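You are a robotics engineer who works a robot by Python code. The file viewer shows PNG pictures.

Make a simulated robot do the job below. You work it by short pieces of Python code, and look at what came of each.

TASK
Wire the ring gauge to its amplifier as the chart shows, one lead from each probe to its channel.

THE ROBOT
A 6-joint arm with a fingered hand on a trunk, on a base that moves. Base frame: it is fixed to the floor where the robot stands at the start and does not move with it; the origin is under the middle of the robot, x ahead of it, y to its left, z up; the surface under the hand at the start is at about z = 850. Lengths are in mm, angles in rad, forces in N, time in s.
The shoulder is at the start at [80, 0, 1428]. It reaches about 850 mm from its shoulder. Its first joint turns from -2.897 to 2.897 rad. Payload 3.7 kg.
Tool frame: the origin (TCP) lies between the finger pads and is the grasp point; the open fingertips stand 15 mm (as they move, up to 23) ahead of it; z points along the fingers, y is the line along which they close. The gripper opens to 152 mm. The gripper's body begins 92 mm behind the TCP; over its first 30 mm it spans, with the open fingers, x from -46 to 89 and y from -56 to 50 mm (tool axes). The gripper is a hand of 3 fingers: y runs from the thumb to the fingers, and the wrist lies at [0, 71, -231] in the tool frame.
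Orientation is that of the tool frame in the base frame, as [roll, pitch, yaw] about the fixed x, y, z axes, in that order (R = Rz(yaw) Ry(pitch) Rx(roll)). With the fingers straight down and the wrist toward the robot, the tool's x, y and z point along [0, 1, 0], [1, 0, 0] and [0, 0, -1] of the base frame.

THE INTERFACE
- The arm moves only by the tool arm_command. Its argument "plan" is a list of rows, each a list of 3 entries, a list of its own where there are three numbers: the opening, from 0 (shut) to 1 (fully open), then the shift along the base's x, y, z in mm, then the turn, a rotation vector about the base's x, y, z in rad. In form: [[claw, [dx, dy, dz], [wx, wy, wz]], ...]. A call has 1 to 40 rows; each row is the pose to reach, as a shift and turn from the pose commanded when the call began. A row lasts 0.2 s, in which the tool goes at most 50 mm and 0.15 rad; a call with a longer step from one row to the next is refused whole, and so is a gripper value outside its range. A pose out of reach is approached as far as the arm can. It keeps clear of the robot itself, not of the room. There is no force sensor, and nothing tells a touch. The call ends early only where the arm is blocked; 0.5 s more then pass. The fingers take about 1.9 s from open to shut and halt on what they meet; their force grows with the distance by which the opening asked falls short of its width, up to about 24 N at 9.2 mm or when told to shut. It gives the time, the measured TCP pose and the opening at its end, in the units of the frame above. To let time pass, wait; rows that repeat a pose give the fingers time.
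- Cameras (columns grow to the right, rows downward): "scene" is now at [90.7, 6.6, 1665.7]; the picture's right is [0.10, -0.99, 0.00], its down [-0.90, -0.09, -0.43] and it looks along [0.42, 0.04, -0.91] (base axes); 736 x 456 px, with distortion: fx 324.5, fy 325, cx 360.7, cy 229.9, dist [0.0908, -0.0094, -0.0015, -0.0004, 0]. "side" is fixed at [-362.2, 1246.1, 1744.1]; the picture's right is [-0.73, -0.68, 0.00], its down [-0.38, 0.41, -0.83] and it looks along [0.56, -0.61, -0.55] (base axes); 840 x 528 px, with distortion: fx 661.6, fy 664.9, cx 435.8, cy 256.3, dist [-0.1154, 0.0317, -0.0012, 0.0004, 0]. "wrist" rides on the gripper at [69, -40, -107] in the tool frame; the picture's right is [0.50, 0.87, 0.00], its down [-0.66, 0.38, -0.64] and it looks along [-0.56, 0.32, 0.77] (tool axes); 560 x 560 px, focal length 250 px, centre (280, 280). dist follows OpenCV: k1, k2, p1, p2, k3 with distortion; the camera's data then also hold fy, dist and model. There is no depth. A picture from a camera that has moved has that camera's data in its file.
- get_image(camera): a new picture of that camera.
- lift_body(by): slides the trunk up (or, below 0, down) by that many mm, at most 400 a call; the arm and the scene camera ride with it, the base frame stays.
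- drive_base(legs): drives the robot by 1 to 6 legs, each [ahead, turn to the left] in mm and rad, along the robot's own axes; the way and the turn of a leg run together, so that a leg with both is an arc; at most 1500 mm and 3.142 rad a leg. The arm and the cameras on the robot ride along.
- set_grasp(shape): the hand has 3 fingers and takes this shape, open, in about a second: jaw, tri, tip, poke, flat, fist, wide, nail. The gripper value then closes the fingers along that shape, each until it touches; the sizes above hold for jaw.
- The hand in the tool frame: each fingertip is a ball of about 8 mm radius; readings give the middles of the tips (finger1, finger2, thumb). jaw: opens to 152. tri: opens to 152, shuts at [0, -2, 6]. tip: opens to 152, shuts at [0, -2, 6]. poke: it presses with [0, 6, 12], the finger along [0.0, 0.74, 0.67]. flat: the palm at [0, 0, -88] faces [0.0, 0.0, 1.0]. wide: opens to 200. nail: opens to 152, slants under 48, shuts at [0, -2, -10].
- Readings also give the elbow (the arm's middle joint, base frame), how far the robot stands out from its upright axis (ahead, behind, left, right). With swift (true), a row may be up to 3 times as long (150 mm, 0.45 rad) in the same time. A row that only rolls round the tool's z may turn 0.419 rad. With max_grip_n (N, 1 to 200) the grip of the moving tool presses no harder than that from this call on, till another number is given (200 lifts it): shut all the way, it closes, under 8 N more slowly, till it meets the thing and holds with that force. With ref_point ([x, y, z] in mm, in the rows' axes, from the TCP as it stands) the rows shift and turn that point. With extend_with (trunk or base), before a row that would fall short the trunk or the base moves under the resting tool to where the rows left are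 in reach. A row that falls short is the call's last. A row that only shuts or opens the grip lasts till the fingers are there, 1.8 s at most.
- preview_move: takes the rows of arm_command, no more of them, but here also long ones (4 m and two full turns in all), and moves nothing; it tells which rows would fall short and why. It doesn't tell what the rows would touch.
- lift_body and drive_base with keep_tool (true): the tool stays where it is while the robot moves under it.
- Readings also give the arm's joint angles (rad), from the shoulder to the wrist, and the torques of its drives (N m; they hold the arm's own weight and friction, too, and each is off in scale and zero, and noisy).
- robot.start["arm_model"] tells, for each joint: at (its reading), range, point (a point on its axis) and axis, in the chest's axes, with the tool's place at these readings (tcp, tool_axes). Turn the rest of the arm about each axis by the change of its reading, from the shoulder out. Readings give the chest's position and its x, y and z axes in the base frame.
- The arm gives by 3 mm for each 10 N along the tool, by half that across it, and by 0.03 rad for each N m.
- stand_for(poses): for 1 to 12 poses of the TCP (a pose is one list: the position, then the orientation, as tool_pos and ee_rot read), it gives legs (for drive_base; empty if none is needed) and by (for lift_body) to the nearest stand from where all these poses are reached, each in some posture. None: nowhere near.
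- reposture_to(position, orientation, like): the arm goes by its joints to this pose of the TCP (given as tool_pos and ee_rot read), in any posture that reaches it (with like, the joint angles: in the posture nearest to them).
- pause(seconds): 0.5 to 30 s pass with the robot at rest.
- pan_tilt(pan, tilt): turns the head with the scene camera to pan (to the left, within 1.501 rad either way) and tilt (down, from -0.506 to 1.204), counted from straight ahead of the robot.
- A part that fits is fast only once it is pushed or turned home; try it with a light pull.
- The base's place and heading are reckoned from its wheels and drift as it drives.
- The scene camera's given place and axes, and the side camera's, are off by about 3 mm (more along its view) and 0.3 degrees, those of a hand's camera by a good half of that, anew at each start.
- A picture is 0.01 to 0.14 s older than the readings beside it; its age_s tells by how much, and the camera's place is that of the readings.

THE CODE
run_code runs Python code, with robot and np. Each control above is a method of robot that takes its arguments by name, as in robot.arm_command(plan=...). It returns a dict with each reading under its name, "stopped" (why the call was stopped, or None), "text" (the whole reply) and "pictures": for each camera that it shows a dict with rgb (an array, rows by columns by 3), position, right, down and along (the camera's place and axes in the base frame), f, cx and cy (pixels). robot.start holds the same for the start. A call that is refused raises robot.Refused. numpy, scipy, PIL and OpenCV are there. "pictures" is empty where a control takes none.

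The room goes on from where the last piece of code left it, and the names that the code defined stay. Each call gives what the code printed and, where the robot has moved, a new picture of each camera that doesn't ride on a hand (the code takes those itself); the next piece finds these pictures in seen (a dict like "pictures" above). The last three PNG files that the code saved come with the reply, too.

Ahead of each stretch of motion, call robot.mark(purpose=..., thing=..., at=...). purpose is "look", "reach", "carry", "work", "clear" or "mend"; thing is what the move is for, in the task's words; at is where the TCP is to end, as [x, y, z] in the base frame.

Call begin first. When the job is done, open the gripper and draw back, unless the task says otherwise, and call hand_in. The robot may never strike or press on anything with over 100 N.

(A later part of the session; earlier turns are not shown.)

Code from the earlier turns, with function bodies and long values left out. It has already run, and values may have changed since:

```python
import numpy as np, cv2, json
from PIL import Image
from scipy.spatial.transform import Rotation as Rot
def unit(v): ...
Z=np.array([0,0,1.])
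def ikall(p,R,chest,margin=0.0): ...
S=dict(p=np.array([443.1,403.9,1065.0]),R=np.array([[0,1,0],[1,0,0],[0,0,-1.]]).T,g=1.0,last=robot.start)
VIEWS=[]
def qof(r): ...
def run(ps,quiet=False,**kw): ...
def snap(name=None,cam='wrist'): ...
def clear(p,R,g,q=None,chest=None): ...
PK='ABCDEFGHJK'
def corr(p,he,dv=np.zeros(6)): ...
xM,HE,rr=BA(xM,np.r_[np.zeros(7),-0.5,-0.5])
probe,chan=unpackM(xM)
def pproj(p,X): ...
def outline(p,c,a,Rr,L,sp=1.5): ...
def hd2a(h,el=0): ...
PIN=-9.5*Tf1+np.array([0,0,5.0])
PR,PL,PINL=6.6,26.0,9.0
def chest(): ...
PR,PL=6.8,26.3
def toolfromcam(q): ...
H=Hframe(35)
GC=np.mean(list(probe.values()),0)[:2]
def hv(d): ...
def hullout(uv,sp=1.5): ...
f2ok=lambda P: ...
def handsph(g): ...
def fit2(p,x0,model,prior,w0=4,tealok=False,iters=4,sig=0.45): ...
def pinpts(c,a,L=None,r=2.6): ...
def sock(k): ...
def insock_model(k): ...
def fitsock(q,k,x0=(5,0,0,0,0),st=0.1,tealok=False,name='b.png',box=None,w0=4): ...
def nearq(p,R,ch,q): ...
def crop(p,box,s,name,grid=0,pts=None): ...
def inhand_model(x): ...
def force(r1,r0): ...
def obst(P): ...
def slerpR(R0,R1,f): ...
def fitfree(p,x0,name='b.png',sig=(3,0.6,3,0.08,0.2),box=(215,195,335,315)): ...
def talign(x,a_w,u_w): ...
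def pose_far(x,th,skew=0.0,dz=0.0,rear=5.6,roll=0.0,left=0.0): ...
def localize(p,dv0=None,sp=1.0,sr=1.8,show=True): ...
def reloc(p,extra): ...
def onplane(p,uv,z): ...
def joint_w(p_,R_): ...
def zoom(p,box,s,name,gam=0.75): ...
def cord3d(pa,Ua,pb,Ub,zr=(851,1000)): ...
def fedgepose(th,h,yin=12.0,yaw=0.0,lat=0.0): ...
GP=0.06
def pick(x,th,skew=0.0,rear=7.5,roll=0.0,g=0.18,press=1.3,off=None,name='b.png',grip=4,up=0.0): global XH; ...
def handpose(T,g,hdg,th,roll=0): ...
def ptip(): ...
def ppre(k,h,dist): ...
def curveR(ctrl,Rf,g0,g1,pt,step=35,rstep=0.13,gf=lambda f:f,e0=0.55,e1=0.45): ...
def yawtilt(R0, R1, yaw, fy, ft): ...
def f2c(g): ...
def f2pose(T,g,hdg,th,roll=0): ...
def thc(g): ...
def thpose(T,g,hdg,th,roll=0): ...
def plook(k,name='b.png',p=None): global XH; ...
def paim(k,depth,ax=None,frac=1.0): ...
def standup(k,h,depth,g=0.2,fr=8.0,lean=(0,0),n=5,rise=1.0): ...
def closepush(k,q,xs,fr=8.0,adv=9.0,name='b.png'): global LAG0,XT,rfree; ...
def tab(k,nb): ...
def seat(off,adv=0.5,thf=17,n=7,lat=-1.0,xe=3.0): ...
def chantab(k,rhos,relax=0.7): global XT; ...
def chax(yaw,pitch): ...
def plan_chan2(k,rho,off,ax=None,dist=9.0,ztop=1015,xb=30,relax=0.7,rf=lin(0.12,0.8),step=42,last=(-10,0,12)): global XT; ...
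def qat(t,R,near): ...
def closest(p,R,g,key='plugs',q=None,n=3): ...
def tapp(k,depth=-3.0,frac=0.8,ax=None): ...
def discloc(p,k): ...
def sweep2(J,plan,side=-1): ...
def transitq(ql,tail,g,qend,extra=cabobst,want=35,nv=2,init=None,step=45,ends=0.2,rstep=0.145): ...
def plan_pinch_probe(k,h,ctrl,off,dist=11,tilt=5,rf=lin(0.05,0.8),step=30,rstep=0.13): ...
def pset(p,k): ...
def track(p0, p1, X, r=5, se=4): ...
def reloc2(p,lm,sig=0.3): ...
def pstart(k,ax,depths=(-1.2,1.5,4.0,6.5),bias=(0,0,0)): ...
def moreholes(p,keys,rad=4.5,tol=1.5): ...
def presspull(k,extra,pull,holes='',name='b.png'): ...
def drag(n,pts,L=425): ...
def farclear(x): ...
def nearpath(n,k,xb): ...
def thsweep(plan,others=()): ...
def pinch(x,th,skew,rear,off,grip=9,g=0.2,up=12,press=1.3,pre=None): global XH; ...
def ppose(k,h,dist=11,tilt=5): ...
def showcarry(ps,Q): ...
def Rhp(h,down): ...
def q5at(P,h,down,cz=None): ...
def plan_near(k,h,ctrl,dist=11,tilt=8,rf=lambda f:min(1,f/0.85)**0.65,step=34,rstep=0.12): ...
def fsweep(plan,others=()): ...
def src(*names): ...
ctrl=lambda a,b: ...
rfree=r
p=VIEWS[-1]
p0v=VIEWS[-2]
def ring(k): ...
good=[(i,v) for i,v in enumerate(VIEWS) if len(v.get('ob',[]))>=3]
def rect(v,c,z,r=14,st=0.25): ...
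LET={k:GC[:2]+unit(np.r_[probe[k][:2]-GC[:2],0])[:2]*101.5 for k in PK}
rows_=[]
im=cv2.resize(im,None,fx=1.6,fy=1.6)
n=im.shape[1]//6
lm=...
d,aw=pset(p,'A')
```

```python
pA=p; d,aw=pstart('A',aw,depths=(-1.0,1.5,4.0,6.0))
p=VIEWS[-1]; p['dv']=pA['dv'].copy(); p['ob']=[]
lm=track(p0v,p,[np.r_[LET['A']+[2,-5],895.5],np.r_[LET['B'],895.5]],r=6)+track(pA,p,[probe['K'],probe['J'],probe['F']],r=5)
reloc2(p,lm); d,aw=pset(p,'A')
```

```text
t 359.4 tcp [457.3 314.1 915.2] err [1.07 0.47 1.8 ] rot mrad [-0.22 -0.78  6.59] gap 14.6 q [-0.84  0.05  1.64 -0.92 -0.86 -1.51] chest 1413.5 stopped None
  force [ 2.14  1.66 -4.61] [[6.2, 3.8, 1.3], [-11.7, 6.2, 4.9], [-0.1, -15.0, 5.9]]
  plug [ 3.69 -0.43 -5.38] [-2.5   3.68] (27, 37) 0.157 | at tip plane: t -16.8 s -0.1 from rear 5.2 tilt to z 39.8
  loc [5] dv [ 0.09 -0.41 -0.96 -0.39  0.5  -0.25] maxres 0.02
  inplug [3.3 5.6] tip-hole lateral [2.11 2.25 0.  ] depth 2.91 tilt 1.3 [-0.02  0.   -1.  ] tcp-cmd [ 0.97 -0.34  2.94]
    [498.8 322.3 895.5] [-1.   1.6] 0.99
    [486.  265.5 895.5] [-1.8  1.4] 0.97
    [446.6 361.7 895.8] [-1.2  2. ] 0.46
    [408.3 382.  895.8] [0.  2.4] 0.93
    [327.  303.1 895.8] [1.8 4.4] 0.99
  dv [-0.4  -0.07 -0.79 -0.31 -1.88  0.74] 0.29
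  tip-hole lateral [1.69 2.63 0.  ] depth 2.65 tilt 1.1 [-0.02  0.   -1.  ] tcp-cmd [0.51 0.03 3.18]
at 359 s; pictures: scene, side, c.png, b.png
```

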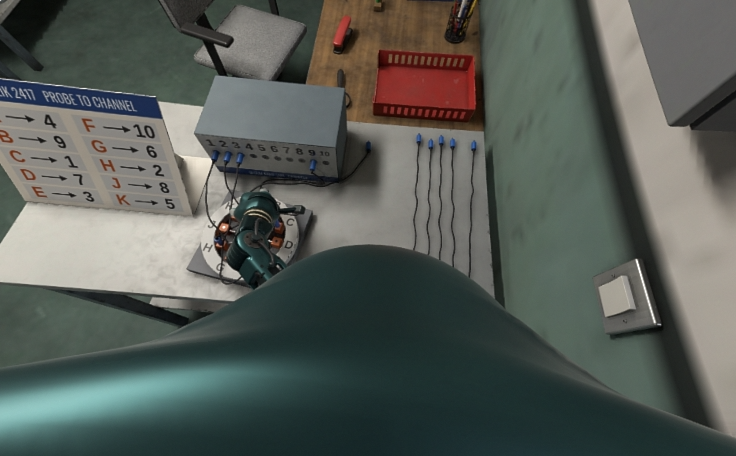

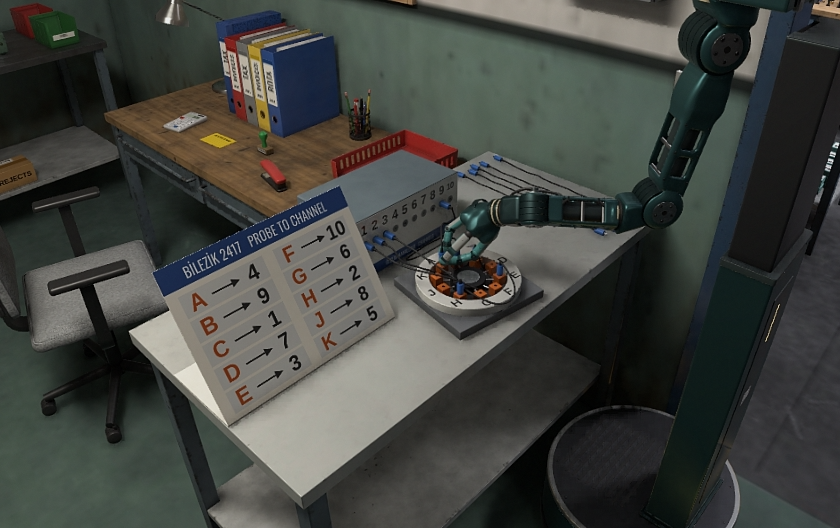

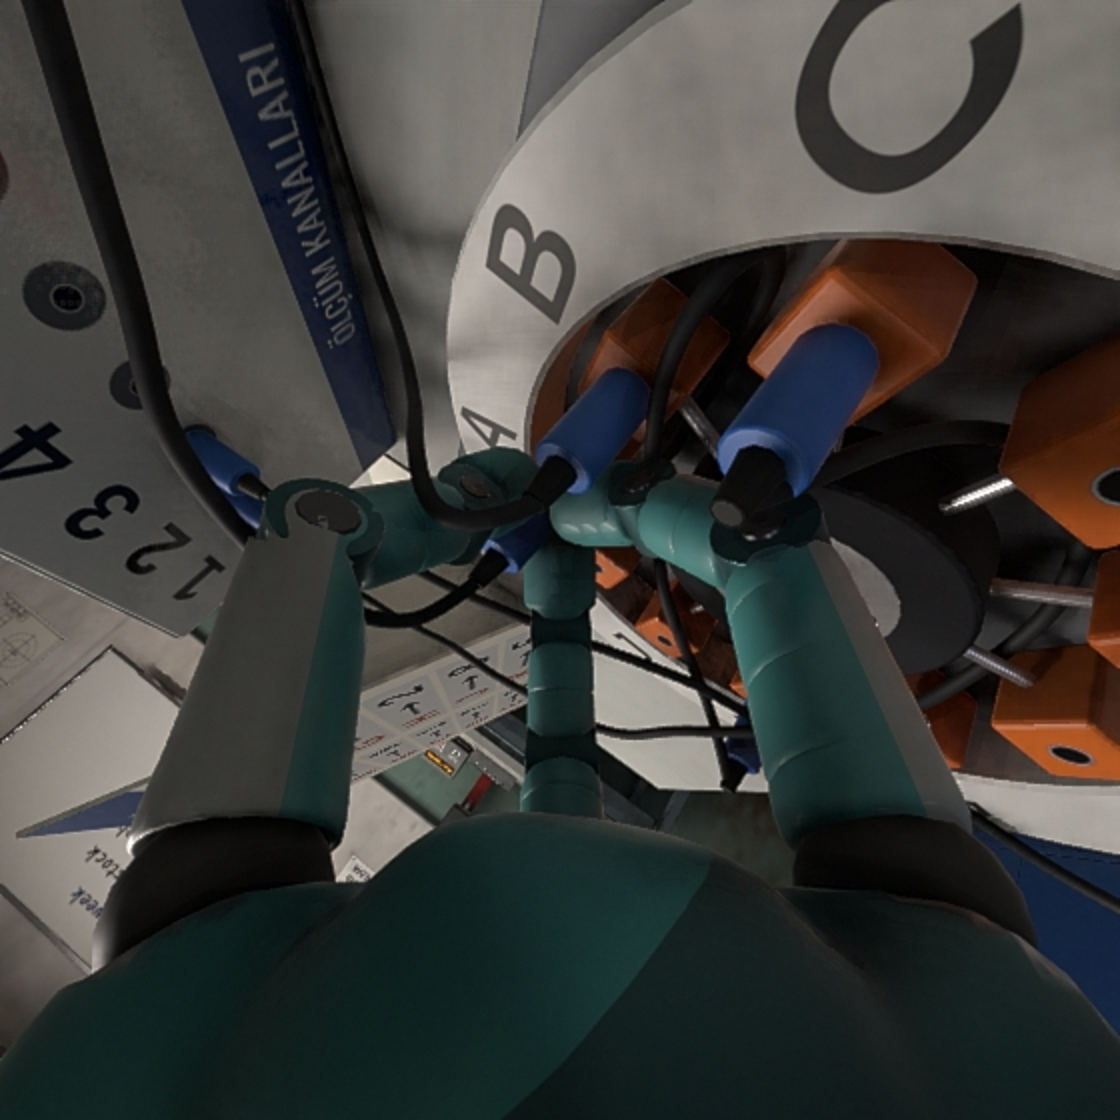

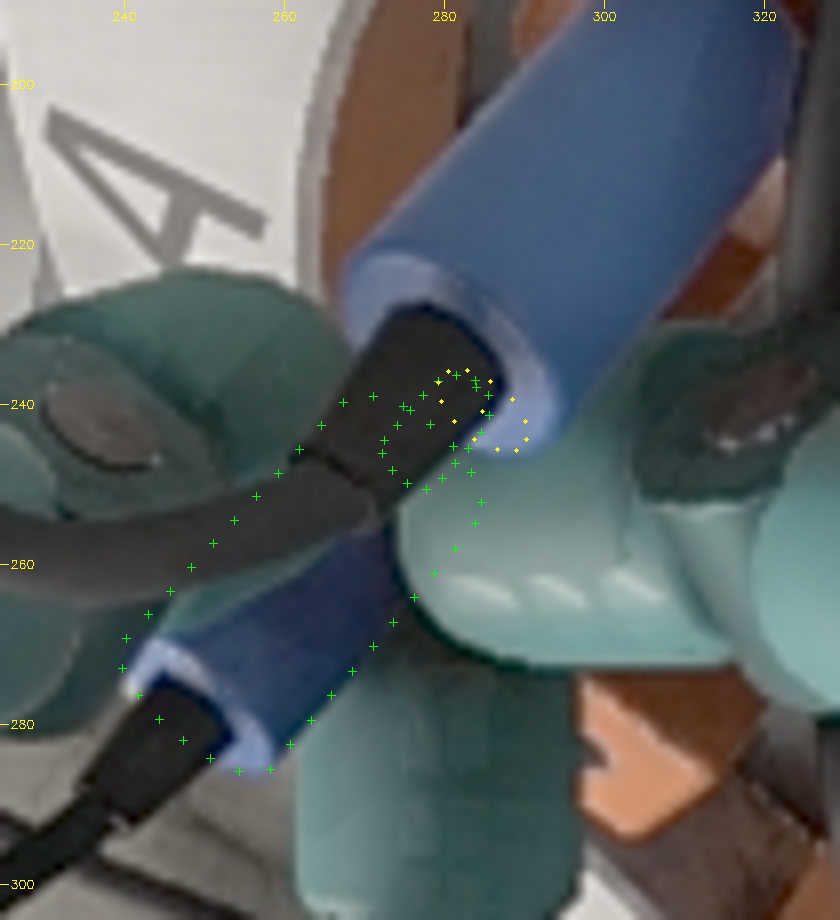

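```python
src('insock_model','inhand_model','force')
q=corr(p,HE,p['dv'])
xs=fitsock(q,'A',x0=(3,-0.05,-0.05,0,0),st=0.15,tealok=f2ok,w0=3,box=(225,225,305,305))
c_,a_=insock_model('A')(xs); print(c_,a_)
```

```text
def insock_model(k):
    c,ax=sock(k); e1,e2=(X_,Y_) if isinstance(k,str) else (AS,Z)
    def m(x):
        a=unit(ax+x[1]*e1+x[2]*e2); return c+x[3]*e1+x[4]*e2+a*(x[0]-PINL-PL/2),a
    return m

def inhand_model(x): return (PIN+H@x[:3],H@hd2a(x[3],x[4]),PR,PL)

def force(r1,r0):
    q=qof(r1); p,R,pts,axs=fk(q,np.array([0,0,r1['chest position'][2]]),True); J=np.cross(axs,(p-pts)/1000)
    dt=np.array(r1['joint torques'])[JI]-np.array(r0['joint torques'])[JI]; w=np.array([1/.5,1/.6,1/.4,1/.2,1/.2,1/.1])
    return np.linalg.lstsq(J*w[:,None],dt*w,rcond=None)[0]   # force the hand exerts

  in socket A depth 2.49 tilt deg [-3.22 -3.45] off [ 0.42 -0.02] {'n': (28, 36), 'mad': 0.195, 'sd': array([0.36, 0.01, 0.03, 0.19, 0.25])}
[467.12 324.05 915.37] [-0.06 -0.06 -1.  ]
at 359 s; pictures: b.png
```

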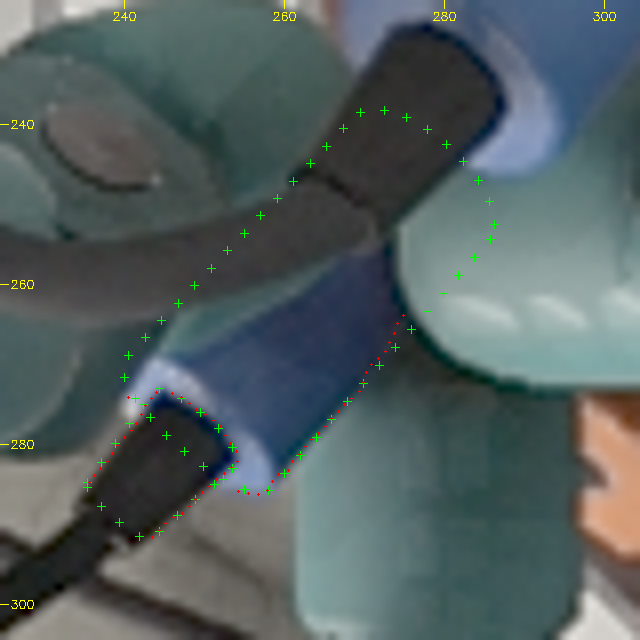

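```python
def xh_from(q,c_,a_):
    tp,tR=toolfromcam(q); c=H.T@(tR.T@(c_-tp)-PIN); a=H.T@(tR.T@a_); return np.r_[c,np.arctan2(a[1],a[0]),np.arcsin(a[2])]
XH=xh_from(q,c_,a_); print(XH[:3],np.degrees(XH[3:])); d,aw=pset(p,'A')
def upright(k,aw,frac,dz,n=2):
    c,ax=sock(k); rv=np.cross(aw,ax); rv=unit(rv)*np.arccos(aw@ax)*frac; tp,tR=S['true']; of=tp-S['p']; out=[]
    for f in np.linspace(0,1,n+1)[1:]:
        dR=Rot.from_rotvec(rv*min(1,f*1.5)).as_matrix(); out.append((c+dR@(tp-c)-of+ax*dz*f,dR@S['R'],GP))
    return out
ps=upright('A',aw,1.0,2.5); print([x[0].round(1) for x in ps],S['p'])
r=run(ps); print('force',force(r,rfree),r['fingertips'])
def locA(p,prev):
    p['dv']=prev['dv'].copy(); p['ob']=[]
    lm=track(p0v,p,[np.r_[LET['A']+[2,-5],895.5],np.r_[LET['B'],895.5]],r=6)+track(pA,p,[probe['J'],probe['F']],r=5); reloc2(p,lm); return corr(p,HE,p['dv'])
p2=snap('c.png'); q=locA(p2,p); xs=fitsock(q,'A',x0=(4,-0.01,-0.01,0,0),st=0.15,tealok=f2ok,w0=3,box=(225,225,305,305))
```

```text
[ 3.53  0.12 -3.99] [-1.45  7.77]
  tip-hole lateral [ 0.28 -0.17  0.  ] depth 2.48 tilt 4.7 [-0.06 -0.06 -1.  ] tcp-cmd [0.51 0.03 3.18]
[array([455.4, 312.7, 911.3]), array([455.1, 312.4, 909.8])] [456.23 313.63 913.4 ]
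t 360.4 tcp [457.  311.9 915.2] err [ 1.91 -0.51  5.43] rot mrad [ 2.53 -1.26  2.62] gap 13.6 q [-0.85  0.01  1.62 -1.03 -0.79 -1.34] chest 1413.7 stopped None
force [ 3.85  3.22 -8.96] [[2.8, 1.5, -0.4], [-11.7, 6.2, 4.9], [-0.4, -14.0, 5.9]]
    [498.8 322.3 895.5] [ 3.  -4.6] 0.99
    [486.  265.5 895.5] [ 4.6 -5. ] 0.84
    [408.3 382.  895.8] [ 1.4 -3.6] 0.84
    [327.  303.1 895.8] [ 4.8 -5. ] 0.84
  dv [-0.41  1.33  2.07  1.18 -0.36  0.47] 0.13
  in socket A depth 4.72 tilt deg [-3.34 -8.78] off [ 0.23 -0.01] {'n': (19, 31), 'mad': 0.108, 'sd': array([0.36, 0.02, 0.05, 0.21, 0.25])}
at 361 s; pictures: scene, side, c.png, b.png
```

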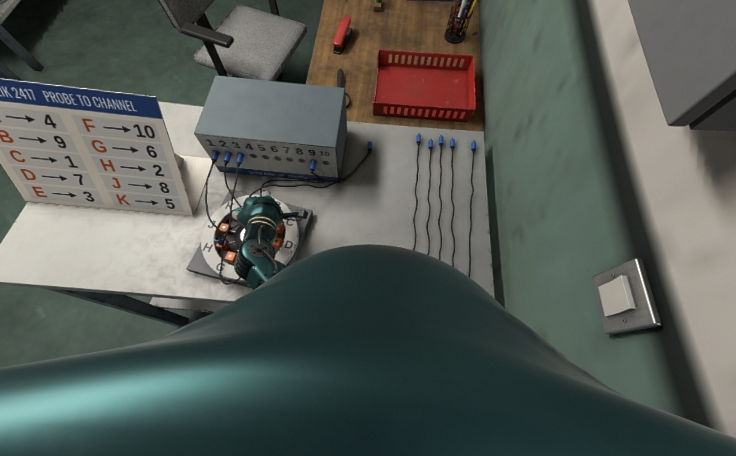

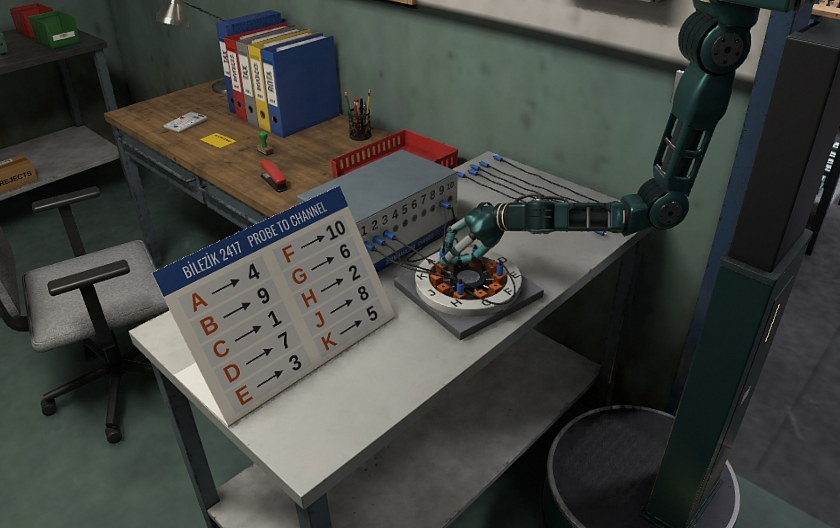

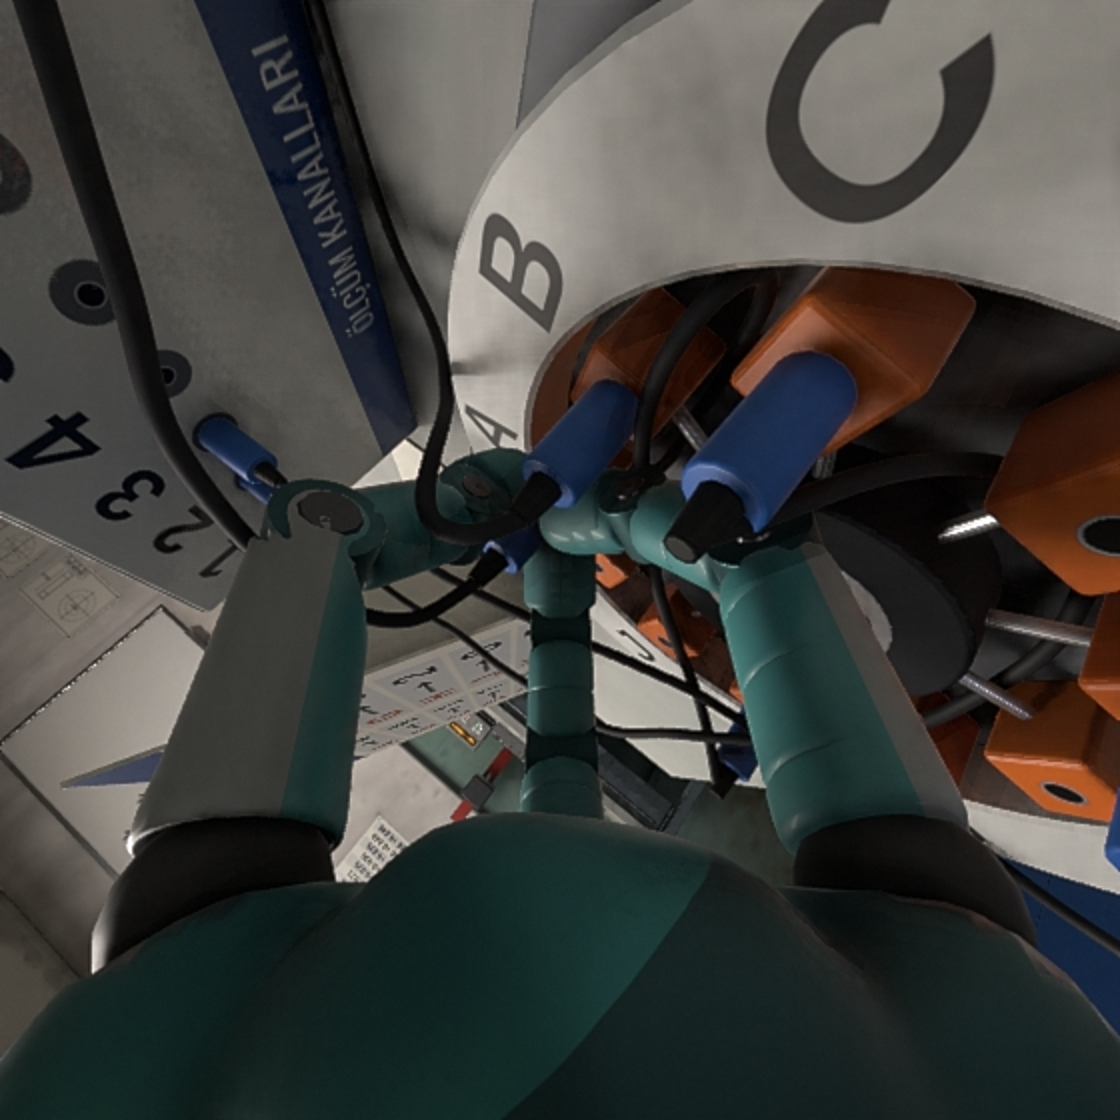

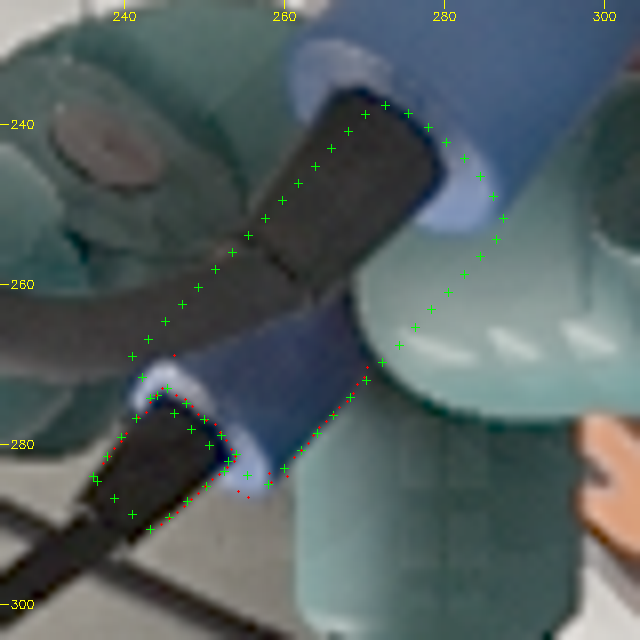

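```python
tp,tR=toolfromcam(q); S['true']=(tp,tR)
for nm,f in zip(('f1','f2','th'),r['fingertips']):
    w=tp+tR@np.array(f)-probe['A']; print(nm,w.round(1),'r %.1f hd %.0f'%(np.hypot(*w[:2]),np.degrees(np.arctan2(w[1],w[0]))%360))
print(tp-S['p'])
Hs=handsph(GP); P=Hs[:,:3]@tR.T+tp; o=obst(P)
for k in ('gauge','plugs'):
    i=np.argsort(o[k]-Hs[:,3])[:4]; print(k,[(Hs[j].round(0).tolist(),P[j].round(0).tolist(),round(float(o[k][j]-Hs[j,3]),1)) for j in i])
# constrained fit: plug must lie between thumb and finger 2
m=insock_model('A')
for st in (0.05,0.03):
    xs2,E,info=fit2(q,np.array([4,-0.03,-0.03,0,0.]),m,lambda x:np.r_[(x[0]-4)/3,(x[1:3]+0.04)/st,x[3:5]/0.25],tealok=f2ok,w0=3)
    c_,a_=m(xs2); X2=xh_from(q,c_,a_); print(xs2[0],np.degrees(xs2[1:3]),xs2[3:],info['mad'],X2[:3],np.degrees(X2[3:]))
```

```text
f1 [-11.4 -12.2  16.9] r 16.7 hd 227
f2 [-11.7   3.7  19.9] r 12.3 hd 163
th [  5.3 -12.   19.9] r 13.1 hd 294
[0.8  0.21 4.8 ]
gauge [([13.0, 8.0, 5.0, 10.0], [451.0, 307.0, 900.0], -5.8), ([24.0, 14.0, -11.0, 11.0], [436.0, 293.0, 903.0], -3.4), ([33.0, 19.0, -26.0, 11.0], [424.0, 280.0, 907.0], 0.5), ([42.0, 24.0, -42.0, 12.0], [411.0, 267.0, 912.0], 4.0)]
plugs [([42.0, 24.0, -42.0, 12.0], [411.0, 267.0, 912.0], 4.8), ([24.0, 14.0, -11.0, 11.0], [436.0, 293.0, 903.0], 7.2), ([-0.0, -28.0, -11.0, 11.0], [475.0, 298.0, 933.0], 9.2), ([13.0, 8.0, 5.0, 10.0], [451.0, 307.0, 900.0], 10.4)]
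4.025311989605138 [-2.1  -4.05] [ 0.29 -0.01] 0.14 [ 4.41 -0.6  -4.82] [ 0.07 12.25]
3.899289244906923 [-1.88 -3.22] [ 0.3 -0. ] 0.137 [ 4.24 -0.46 -4.63] [-0.36 11.52]
at 361 s; pictures: none, as the robot has not moved
```

```python
def locA(p,prev,se=9):
    p['dv']=np.zeros(6); p['ob']=[]
    lm=track(p0v,p,[np.r_[LET['A']+[2,-5],895.5],np.r_[LET['B'],895.5]],r=6,se=se)+track(pA,p,[probe['J'],probe['F']],r=5,se=se)+track(VIEWS[180],p,[np.r_[LET['C']+[0,3],895.5]],r=7,se=se); reloc2(p,lm); return corr(p,HE,p['dv'])
for pp in (p,p2):
    q=locA(pp,None); tp,tR=toolfromcam(q); print(tp, pp['r']['tool_pos'], 'pinch pt',(tp+tR@PIN-probe['A']).round(2))
    for st in (0.06,0.03):
        xs2,E,info=fit2(q,np.array([3,-0.03,-0.03,0,0.]),m,lambda x:np.r_[(x[0]-4)/3,(x[1:3]+0.04)/st,x[3:5]/0.25],tealok=f2ok,w0=3)
        c_,a_=m(xs2); X2=xh_from(q,c_,a_); print(xs2[0],np.degrees(xs2[1:3]),xs2[3:],info['mad'],X2[:3],np.degrees(X2[3:]))
```

```text
[498.8 322.3 895.5] [-0.8  0.4] 0.99
    [486.  265.5 895.5] [-1.6  0.6] 0.96
    [408.3 382.  895.8] [-0.8  0.8] 0.93
    [327.  303.1 895.8] [-1.8  1.6] 0.99
    [441.  224.9 895.5] [-3.8  1.8] 0.88
  dv [-0.75 -0.33 -0.64 -0.18 -3.   -0.77] 0.33
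[456.63 313.36 916.76] [457.3, 314.1, 915.2] pinch pt [-1.64 -1.97 23.1 ]
2.2970937383098367 [-3.04 -2.99] [ 0.42 -0.02] 0.186 [ 3.53  0.04 -4.13] [-1.68  7.36]
2.2230264268600144 [-2.91 -2.61] [ 0.44 -0.02] 0.175 [ 3.45  0.11 -4.02] [-1.86  7.  ]
    [498.8 322.3 895.5] [ 1.8 -4.2] 0.99
    [486.  265.5 895.5] [ 2.6 -6.2] 0.97
    [408.3 382.  895.8] [ 0.4 -3. ] 0.84
    [327.  303.1 895.8] [ 1. -5.] 0.99
    [441.  224.9 895.5] [  3.6 -10. ] 0.86
  dv [-0.87  0.76  2.27  0.79 -2.57  1.08] 0.19
[455.47 312.04 914.78] [457.0, 311.9, 915.2] pinch pt [-2.92 -3.48 22.01]
3.9321414635611305 [-1.6  -3.76] [0.2 0. ] 0.11 [ 4.6  -0.82 -5.28] [ 0.12 11.77]
3.7830439045187654 [-1.44 -2.96] [0.19 0.01] 0.117 [ 4.41 -0.69 -5.1 ] [-0.35 11.1 ]
at 361 s; pictures: none, as the robot has not moved
```

```python
XH=X2; S['true']=(tp,tR)
ps=standup('A',224,3.8,lean=(1.2,0.2),n=4,rise=4.0)
# the offset under load holds the arm's give; use the free one
of_free=np.array([-0.4,-1.0,0.3]); of=tp-S['p']; of[2]=min(of[2],-0.8); print(of)
ps=[ps[0]]+[(p_+(of-of_free)*min(1,(i+1)/2),R_,g_) for i,(p_,R_,g_) in enumerate(ps[1:])]
for p_,R_,g_ in ps: print(p_.round(1),g_,{k:round(float(v),1) for k,v in clear(p_+of_free,R_,g_).items() if v<30},np.round(nearq(p_,R_,chest(),qof(S['last'])),2))
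print([round(Rot.from_matrix(b[1]@a[1].T).magnitude(),3) for a,b in zip(ps,ps[1:])],S['p'])
```

```text
[ 0.38 -0.37 -0.8 ]
[455.1 312.4 913.8] 0.12 {'gauge': -9.1, 'plugs': 5.0} [-0.85  0.01  1.62 -1.03 -0.8  -1.35]
[455.4 312.7 915.7] 0.2 {'gauge': -11.4, 'plugs': 5.1} [-0.85  0.01  1.63 -1.03 -0.8  -1.35]
[458.1 315.5 919.9] 0.2 {'gauge': -3.8, 'plugs': 6.6} [-0.85  0.11  1.65 -0.81 -0.99 -1.67]
[461.7 319.1 923.5] 0.2 {'gauge': 3.6, 'plugs': 8.3} [-0.84  0.24  1.59 -0.7  -1.18 -1.86]
[466.1 323.4 924.9] 0.2 {'gauge': 9.5, 'plugs': 9.0} [-0.83  0.39  1.44 -0.65 -1.33 -1.98]
[467.2 324.1 924. ] 0.2 {'gauge': 13.3, 'plugs': 9.5} [-0.82  0.54  1.22 -0.62 -1.43 -2.06]
[0.0, 0.19, 0.19, 0.19, 0.19] [455.09 312.41 909.77]
at 361 s; pictures: none, as the robot has not moved
```

```python
def standup2(k,h,depth,of_free,g=0.2,fr=8.0,lean=(0,0),n=6,unload=4.0):
    c,ax=sock(k); tp,tR=S['true']; p0,R0=S['p'].copy(),S['R'].copy(); of_load=tp-p0
    cc,a=inhand_model(XH)[:2]; pt0=cc-a*((cc[2]-5)/a[2]); w0=tp+tR@pt0
    R1=talign(np.array([0,0,8,0,0.]),-Z,hv(h)); pt1=np.array([0,0,5.0]); w1=c+Z*(PINL+PL-depth-fr)+np.r_[lean,0]; ps=[]
    F=np.linspace(0,1,n+1)[1:]; F=np.r_[F[0]*0.5,F]; G=[0.10,0.15]+[g]*(n-1)
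    for i,(f,g_) in enumerate(zip(F,G)):
        R=slerpR(R0,R1,f); o=of_free+(of_load-of_free)*(0.25 if i==0 else 0)
        ps.append((w0+(w1-w0)*f-R@(pt0+(pt1-pt0)*min(1,f*1.3))-o,R,g_))
    for p_,R_,g_ in ps: print('  ',p_.round(1),g_,{k_:round(float(v),1) for k_,v in clear(p_+of_free,R_,g_).items() if v<30})
    return ps
ps=standup2('A',224,3.8,of_free,lean=(1.2,0.0),n=6)
robot.mark(purpose='work',thing='regrip plug standing in probe A',at=ps[-1][0].tolist())
r=run(ps); p=snap('c.png'); q=localize(p); xs=fitsock(q,'A',x0=(4,0,0,0,0),st=0.15)
```

```text
[456.2 313.6 915.4] 0.1 {'gauge': -5.8, 'plugs': 5.1}
   [457.2 314.5 918.3] 0.15 {'gauge': -4.3, 'plugs': 5.3}
   [459.2 316.6 921.4] 0.2 {'gauge': -1.2, 'plugs': 7.7}
   [461.7 319.  923.5] 0.2 {'gauge': 3.6, 'plugs': 8.2}
   [464.6 321.8 924.7] 0.2 {'gauge': 7.7, 'plugs': 8.5}
   [466.7 323.7 924.7] 0.2 {'gauge': 10.8, 'plugs': 9.6}
   [467.2 323.9 924. ] 0.2 {'gauge': 13.3, 'plugs': 9.4}
t 362.5 tcp [469.1 322.6 925.3] err [ 1.9  -1.29  1.33] rot mrad [-0.8   0.84  1.05] gap 30.5 q [-0.82  0.54  1.23 -0.62 -1.43 -2.06] chest 1413.7 stopped None
  loc ['A', 'D'] dv [-0.45  0.74 -0.58  0.31  0.03 -0.12] maxres 0.03
  in socket A depth 5.20 tilt deg [-2.62  2.59] off [-0. -0.] {'n': (0, 12), 'mad': 0.252, 'sd': array([3.78, 0.02, 0.07, 0.25, 0.25])}
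at 362 s; pictures: scene, side, c.png, b.png
```

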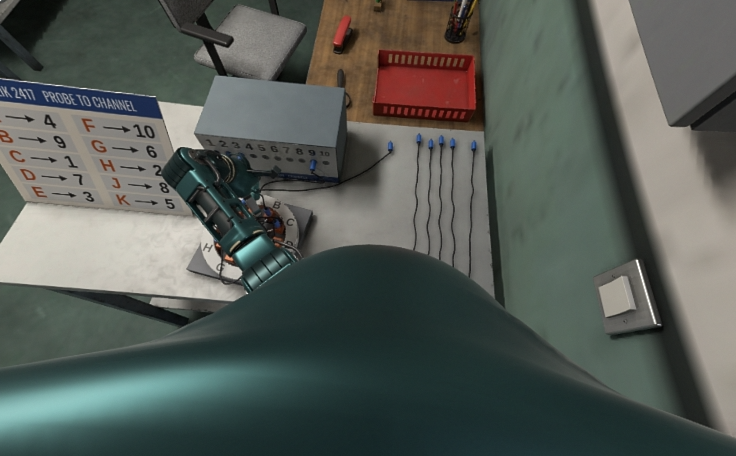

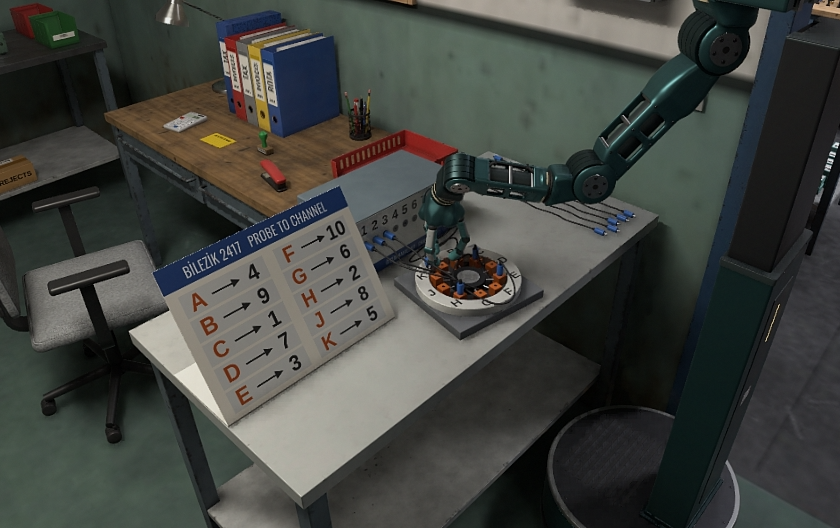

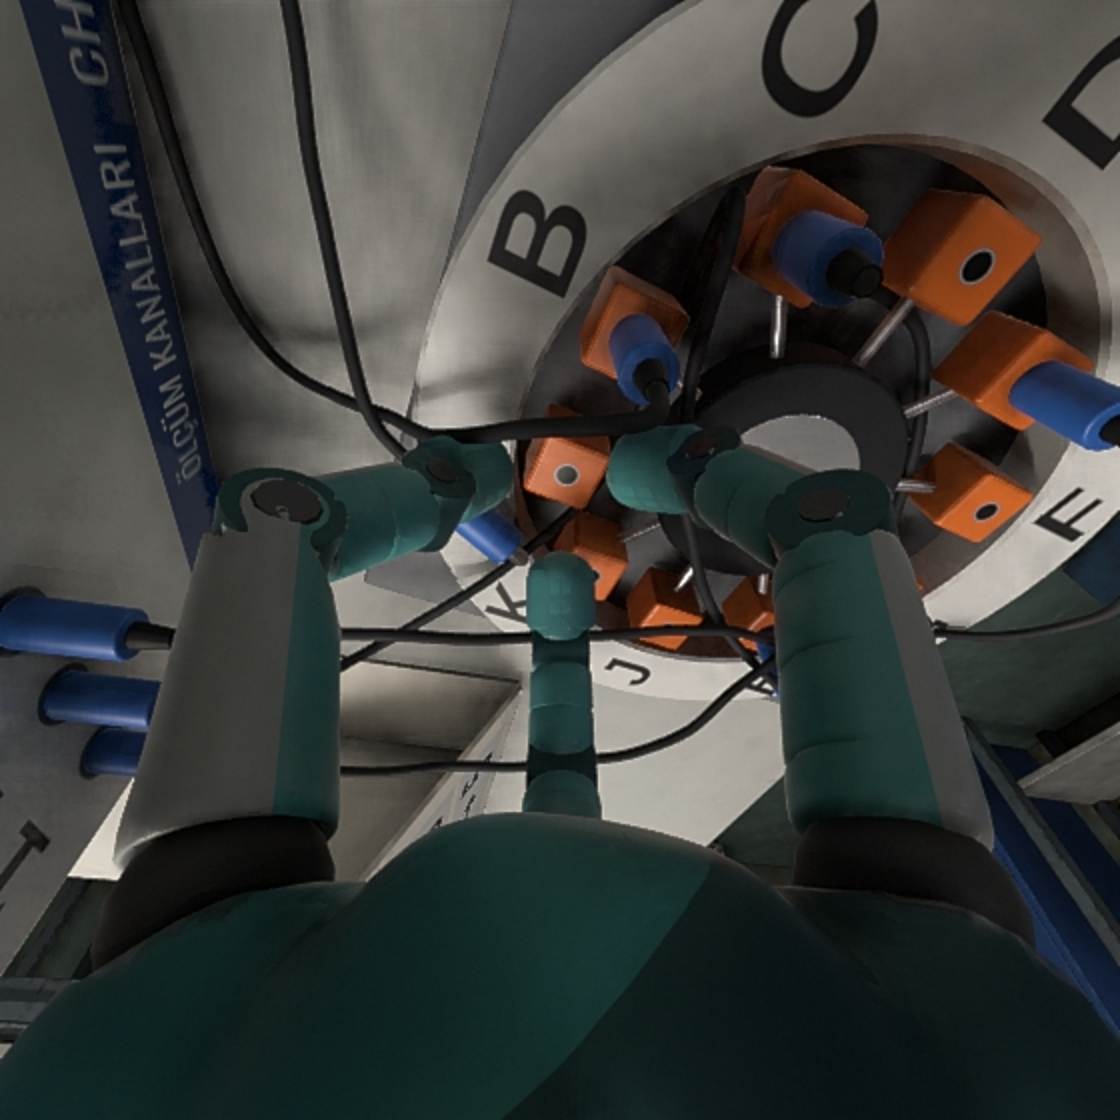

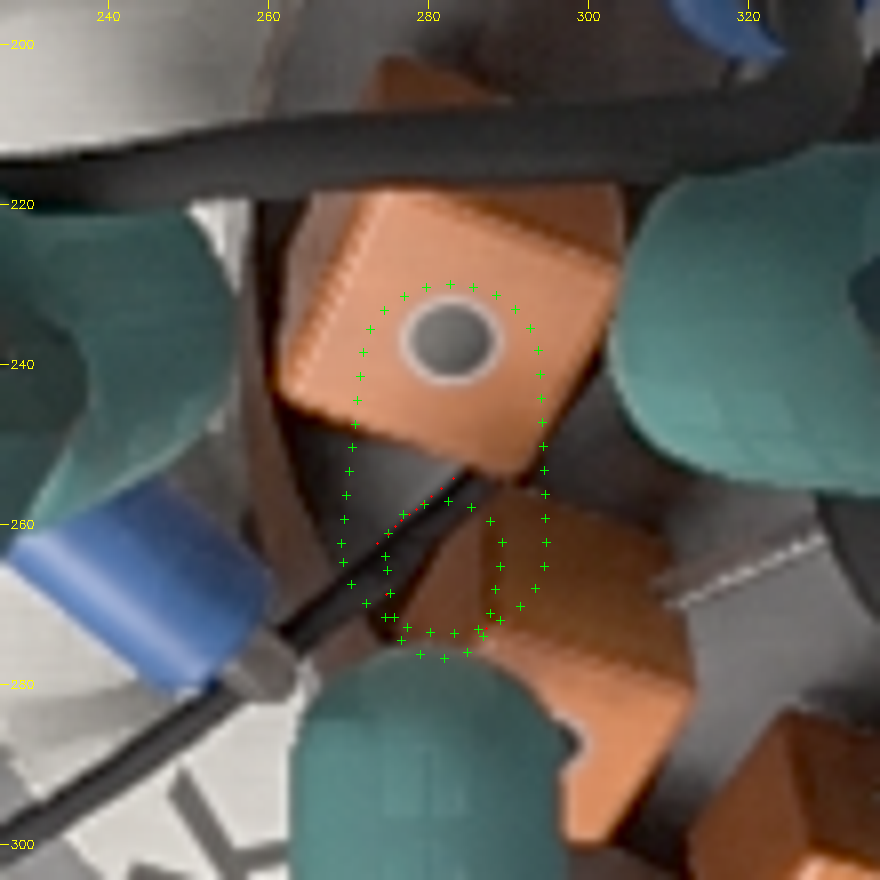

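```python
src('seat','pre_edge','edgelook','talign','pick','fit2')
u=np.array([244,267.]); c0=onplane(q,u,902.3); t0=onplane(q,np.array([262,280.]),902.3); print(c0,t0,np.degrees(np.arctan2(*(t0-c0)[[1,0]])))
pd_=snap(cam='side'); crop(pd_,(385,225,505,305),9,'a.png',20)
ps_=snap(cam='scene'); crop(ps_,(200,120,420,260),5,'c.png',20)
None
```

```text
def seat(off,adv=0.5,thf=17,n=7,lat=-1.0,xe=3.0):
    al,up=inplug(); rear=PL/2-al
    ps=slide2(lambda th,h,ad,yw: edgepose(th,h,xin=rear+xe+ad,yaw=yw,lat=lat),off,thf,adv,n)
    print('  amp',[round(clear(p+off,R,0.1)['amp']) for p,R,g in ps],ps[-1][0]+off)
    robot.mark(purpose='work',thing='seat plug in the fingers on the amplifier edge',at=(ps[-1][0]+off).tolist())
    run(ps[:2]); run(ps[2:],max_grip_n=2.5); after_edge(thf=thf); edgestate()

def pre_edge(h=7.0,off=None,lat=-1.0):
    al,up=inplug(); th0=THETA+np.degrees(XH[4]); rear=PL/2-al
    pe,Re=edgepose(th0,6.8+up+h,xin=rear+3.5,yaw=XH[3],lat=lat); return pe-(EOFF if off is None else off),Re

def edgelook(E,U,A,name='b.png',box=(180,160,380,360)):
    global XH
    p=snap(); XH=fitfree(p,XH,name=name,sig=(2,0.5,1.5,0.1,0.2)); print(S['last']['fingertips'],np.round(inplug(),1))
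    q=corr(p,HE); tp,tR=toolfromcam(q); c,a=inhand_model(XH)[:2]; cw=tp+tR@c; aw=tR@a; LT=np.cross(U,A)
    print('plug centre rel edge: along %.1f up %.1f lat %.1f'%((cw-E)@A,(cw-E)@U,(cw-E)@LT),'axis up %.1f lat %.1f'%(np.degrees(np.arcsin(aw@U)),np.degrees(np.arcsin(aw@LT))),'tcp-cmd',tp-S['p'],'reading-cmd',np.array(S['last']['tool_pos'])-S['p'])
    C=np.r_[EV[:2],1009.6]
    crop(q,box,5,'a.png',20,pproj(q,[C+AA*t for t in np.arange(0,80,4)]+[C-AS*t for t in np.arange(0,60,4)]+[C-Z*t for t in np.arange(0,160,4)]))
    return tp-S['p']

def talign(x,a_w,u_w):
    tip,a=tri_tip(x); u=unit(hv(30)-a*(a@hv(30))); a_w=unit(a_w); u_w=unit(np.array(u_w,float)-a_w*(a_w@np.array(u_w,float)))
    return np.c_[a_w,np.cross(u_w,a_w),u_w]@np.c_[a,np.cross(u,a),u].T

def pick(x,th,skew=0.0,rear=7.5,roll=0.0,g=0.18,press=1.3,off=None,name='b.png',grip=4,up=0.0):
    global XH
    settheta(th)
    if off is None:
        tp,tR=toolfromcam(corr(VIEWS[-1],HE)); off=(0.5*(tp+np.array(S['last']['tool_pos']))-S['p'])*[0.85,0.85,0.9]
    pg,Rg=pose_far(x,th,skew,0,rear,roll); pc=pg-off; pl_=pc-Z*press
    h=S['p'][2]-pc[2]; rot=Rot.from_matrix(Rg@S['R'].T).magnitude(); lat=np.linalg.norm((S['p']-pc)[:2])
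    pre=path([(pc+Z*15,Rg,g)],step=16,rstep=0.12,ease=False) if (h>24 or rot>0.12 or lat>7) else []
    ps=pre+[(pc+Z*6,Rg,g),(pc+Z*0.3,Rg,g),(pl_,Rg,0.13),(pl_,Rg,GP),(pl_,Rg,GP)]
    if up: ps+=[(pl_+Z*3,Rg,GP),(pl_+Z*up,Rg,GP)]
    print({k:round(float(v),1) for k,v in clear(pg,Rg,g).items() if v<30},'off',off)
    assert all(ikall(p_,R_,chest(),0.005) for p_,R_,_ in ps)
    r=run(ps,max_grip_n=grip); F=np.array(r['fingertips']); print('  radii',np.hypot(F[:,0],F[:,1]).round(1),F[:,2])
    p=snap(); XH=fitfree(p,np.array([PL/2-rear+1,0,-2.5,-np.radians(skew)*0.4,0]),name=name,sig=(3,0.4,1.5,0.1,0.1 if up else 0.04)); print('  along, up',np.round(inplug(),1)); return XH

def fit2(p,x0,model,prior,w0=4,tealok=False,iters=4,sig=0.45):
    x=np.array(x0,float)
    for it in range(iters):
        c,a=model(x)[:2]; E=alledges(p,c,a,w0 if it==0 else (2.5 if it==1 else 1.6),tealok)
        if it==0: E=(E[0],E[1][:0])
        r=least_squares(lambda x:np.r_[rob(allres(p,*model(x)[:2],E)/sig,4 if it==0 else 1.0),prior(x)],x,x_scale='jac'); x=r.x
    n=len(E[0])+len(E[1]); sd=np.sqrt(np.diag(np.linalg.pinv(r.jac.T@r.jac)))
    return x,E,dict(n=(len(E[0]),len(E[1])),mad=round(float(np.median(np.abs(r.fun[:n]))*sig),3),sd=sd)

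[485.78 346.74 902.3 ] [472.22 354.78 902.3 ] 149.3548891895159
at 362 s; pictures: a.png, c.png
```

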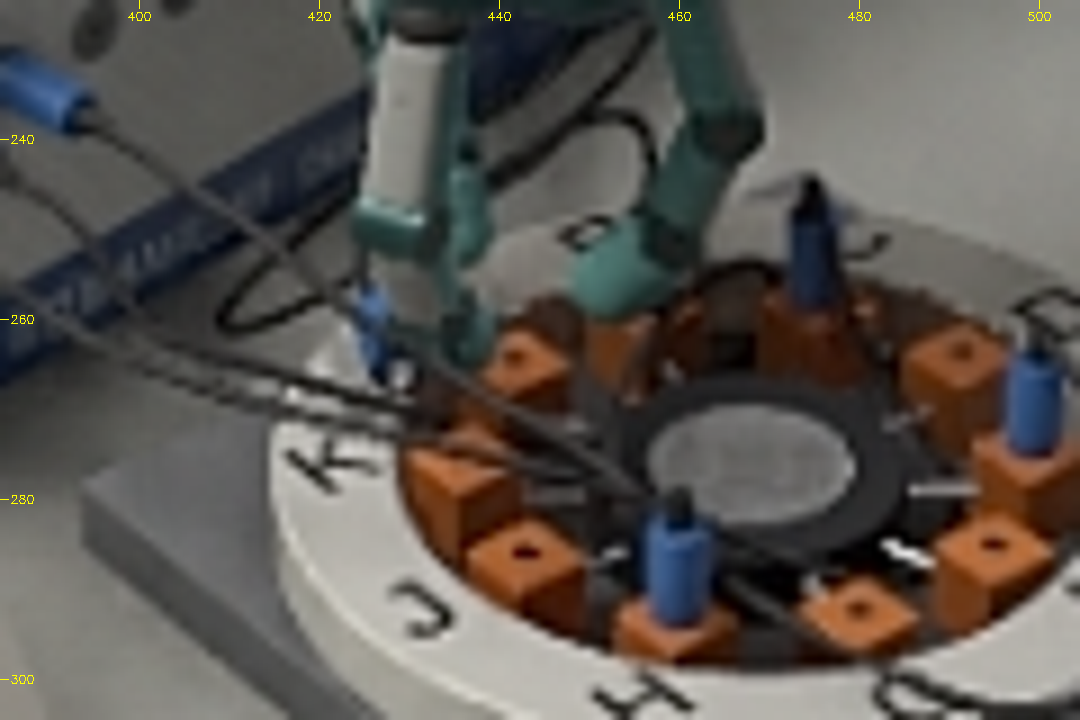

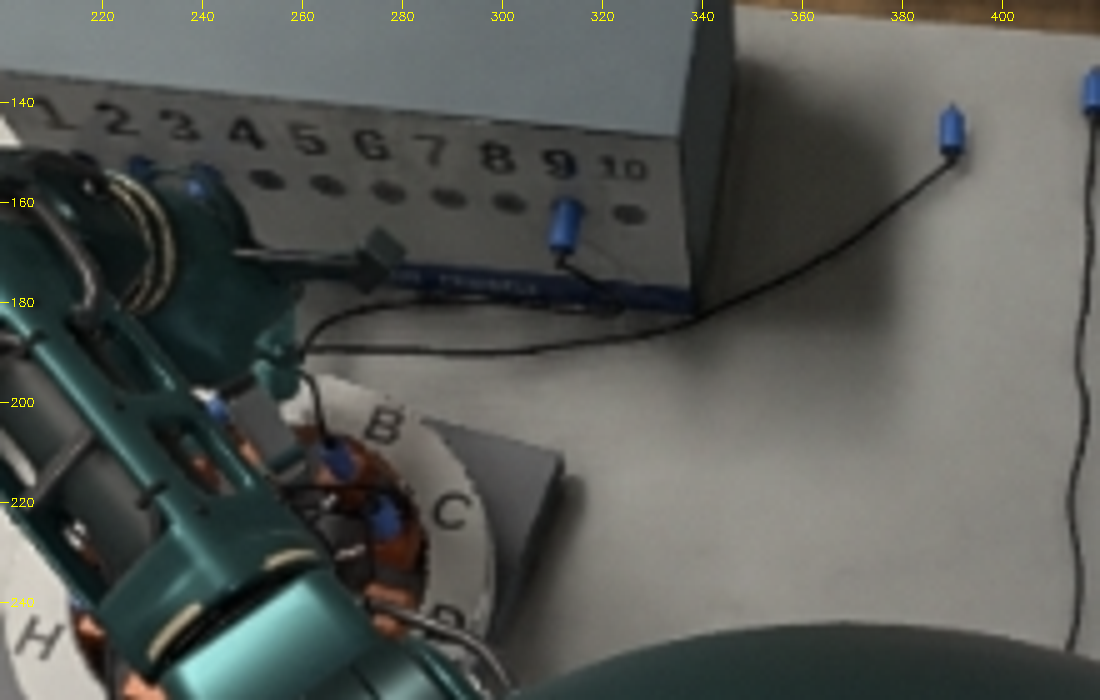

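```python
pR=p; qR=q
mod=lambda x:(x[[0,1,3]],hd2a(x[2],x[4]))
xr,E,info=fit2(q,np.array([486,345,np.radians(140),902.3,0]),mod,lambda x:np.array([(x[3]-902.3)/1.0,x[4]/0.05]),w0=5,iters=5)
print(xr[[0,1,3]],np.degrees(xr[[2,4]]),info)
c,a=mod(xr); crop(q,(200,215,300,315),8,'b.png',20,np.vstack([outline(q,c,a,PR,PL,3)[0],hullout(pproj(q,pinpts(c,a)),3)[0]]))
DZR=895.5-850.2
def pose_ring(x,th,skew=0,rear=11.5,roll=0): return pose_far(x,th,skew,DZR,rear,roll)
for hd in (145,130,120,110,100,90):
    s_=''
    for th in (36,45,55,65,75):
        pg,Rg=pose_ring(np.r_[xr[:2],np.radians(hd)],th); sol=ikall(pg,Rg,chest())
        c_=clear(pg,Rg,0.2,sol[0] if sol else None,chest()); s_+=' | th%d amp %d plugs %d %s'%(th,c_['amp'],c_['plugs'],np.round(sol[0][3:],1) if sol else None)
    print(hd,s_)
```

```text
[489.75 343.48 901.47] [145.13   0.31] {'n': (57, 0), 'mad': 0.093, 'sd': array([0.1 , 0.65, 0.03, 0.75, 0.04])}
145  | th36 amp -27 plugs 16 None | th45 amp -6 plugs 11 None | th55 amp 18 plugs 8 None | th65 amp 31 plugs 9 None | th75 amp 44 plugs 13 None
130  | th36 amp -17 plugs 8 None | th45 amp 3 plugs 8 None | th55 amp 25 plugs 8 None | th65 amp 34 plugs 9 None | th75 amp 44 plugs 11 None
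120  | th36 amp -1 plugs -1 None | th45 amp 15 plugs -1 None | th55 amp 32 plugs 0 None | th65 amp 39 plugs 3 None | th75 amp 44 plugs 9 None
110  | th36 amp 12 plugs -12 None | th45 amp 29 plugs -8 None | th55 amp 40 plugs -4 None | th65 amp 43 plugs 3 None | th75 amp 45 plugs 11 None
100  | th36 amp 27 plugs -10 None | th45 amp 45 plugs -5 None | th55 amp 46 plugs 0 None | th65 amp 47 plugs 8 None | th75 amp 48 plugs 16 None
90  | th36 amp 43 plugs -2 [ 0.6 -1.7 -0.5] | th45 amp 52 plugs 3 [ 0.5 -1.8 -0.4] | th55 amp 52 plugs 9 [ 0.4 -1.8 -0.2] | th65 amp 52 plugs 16 None | th75 amp 52 plugs 24 None
at 362 s; pictures: b.png
```

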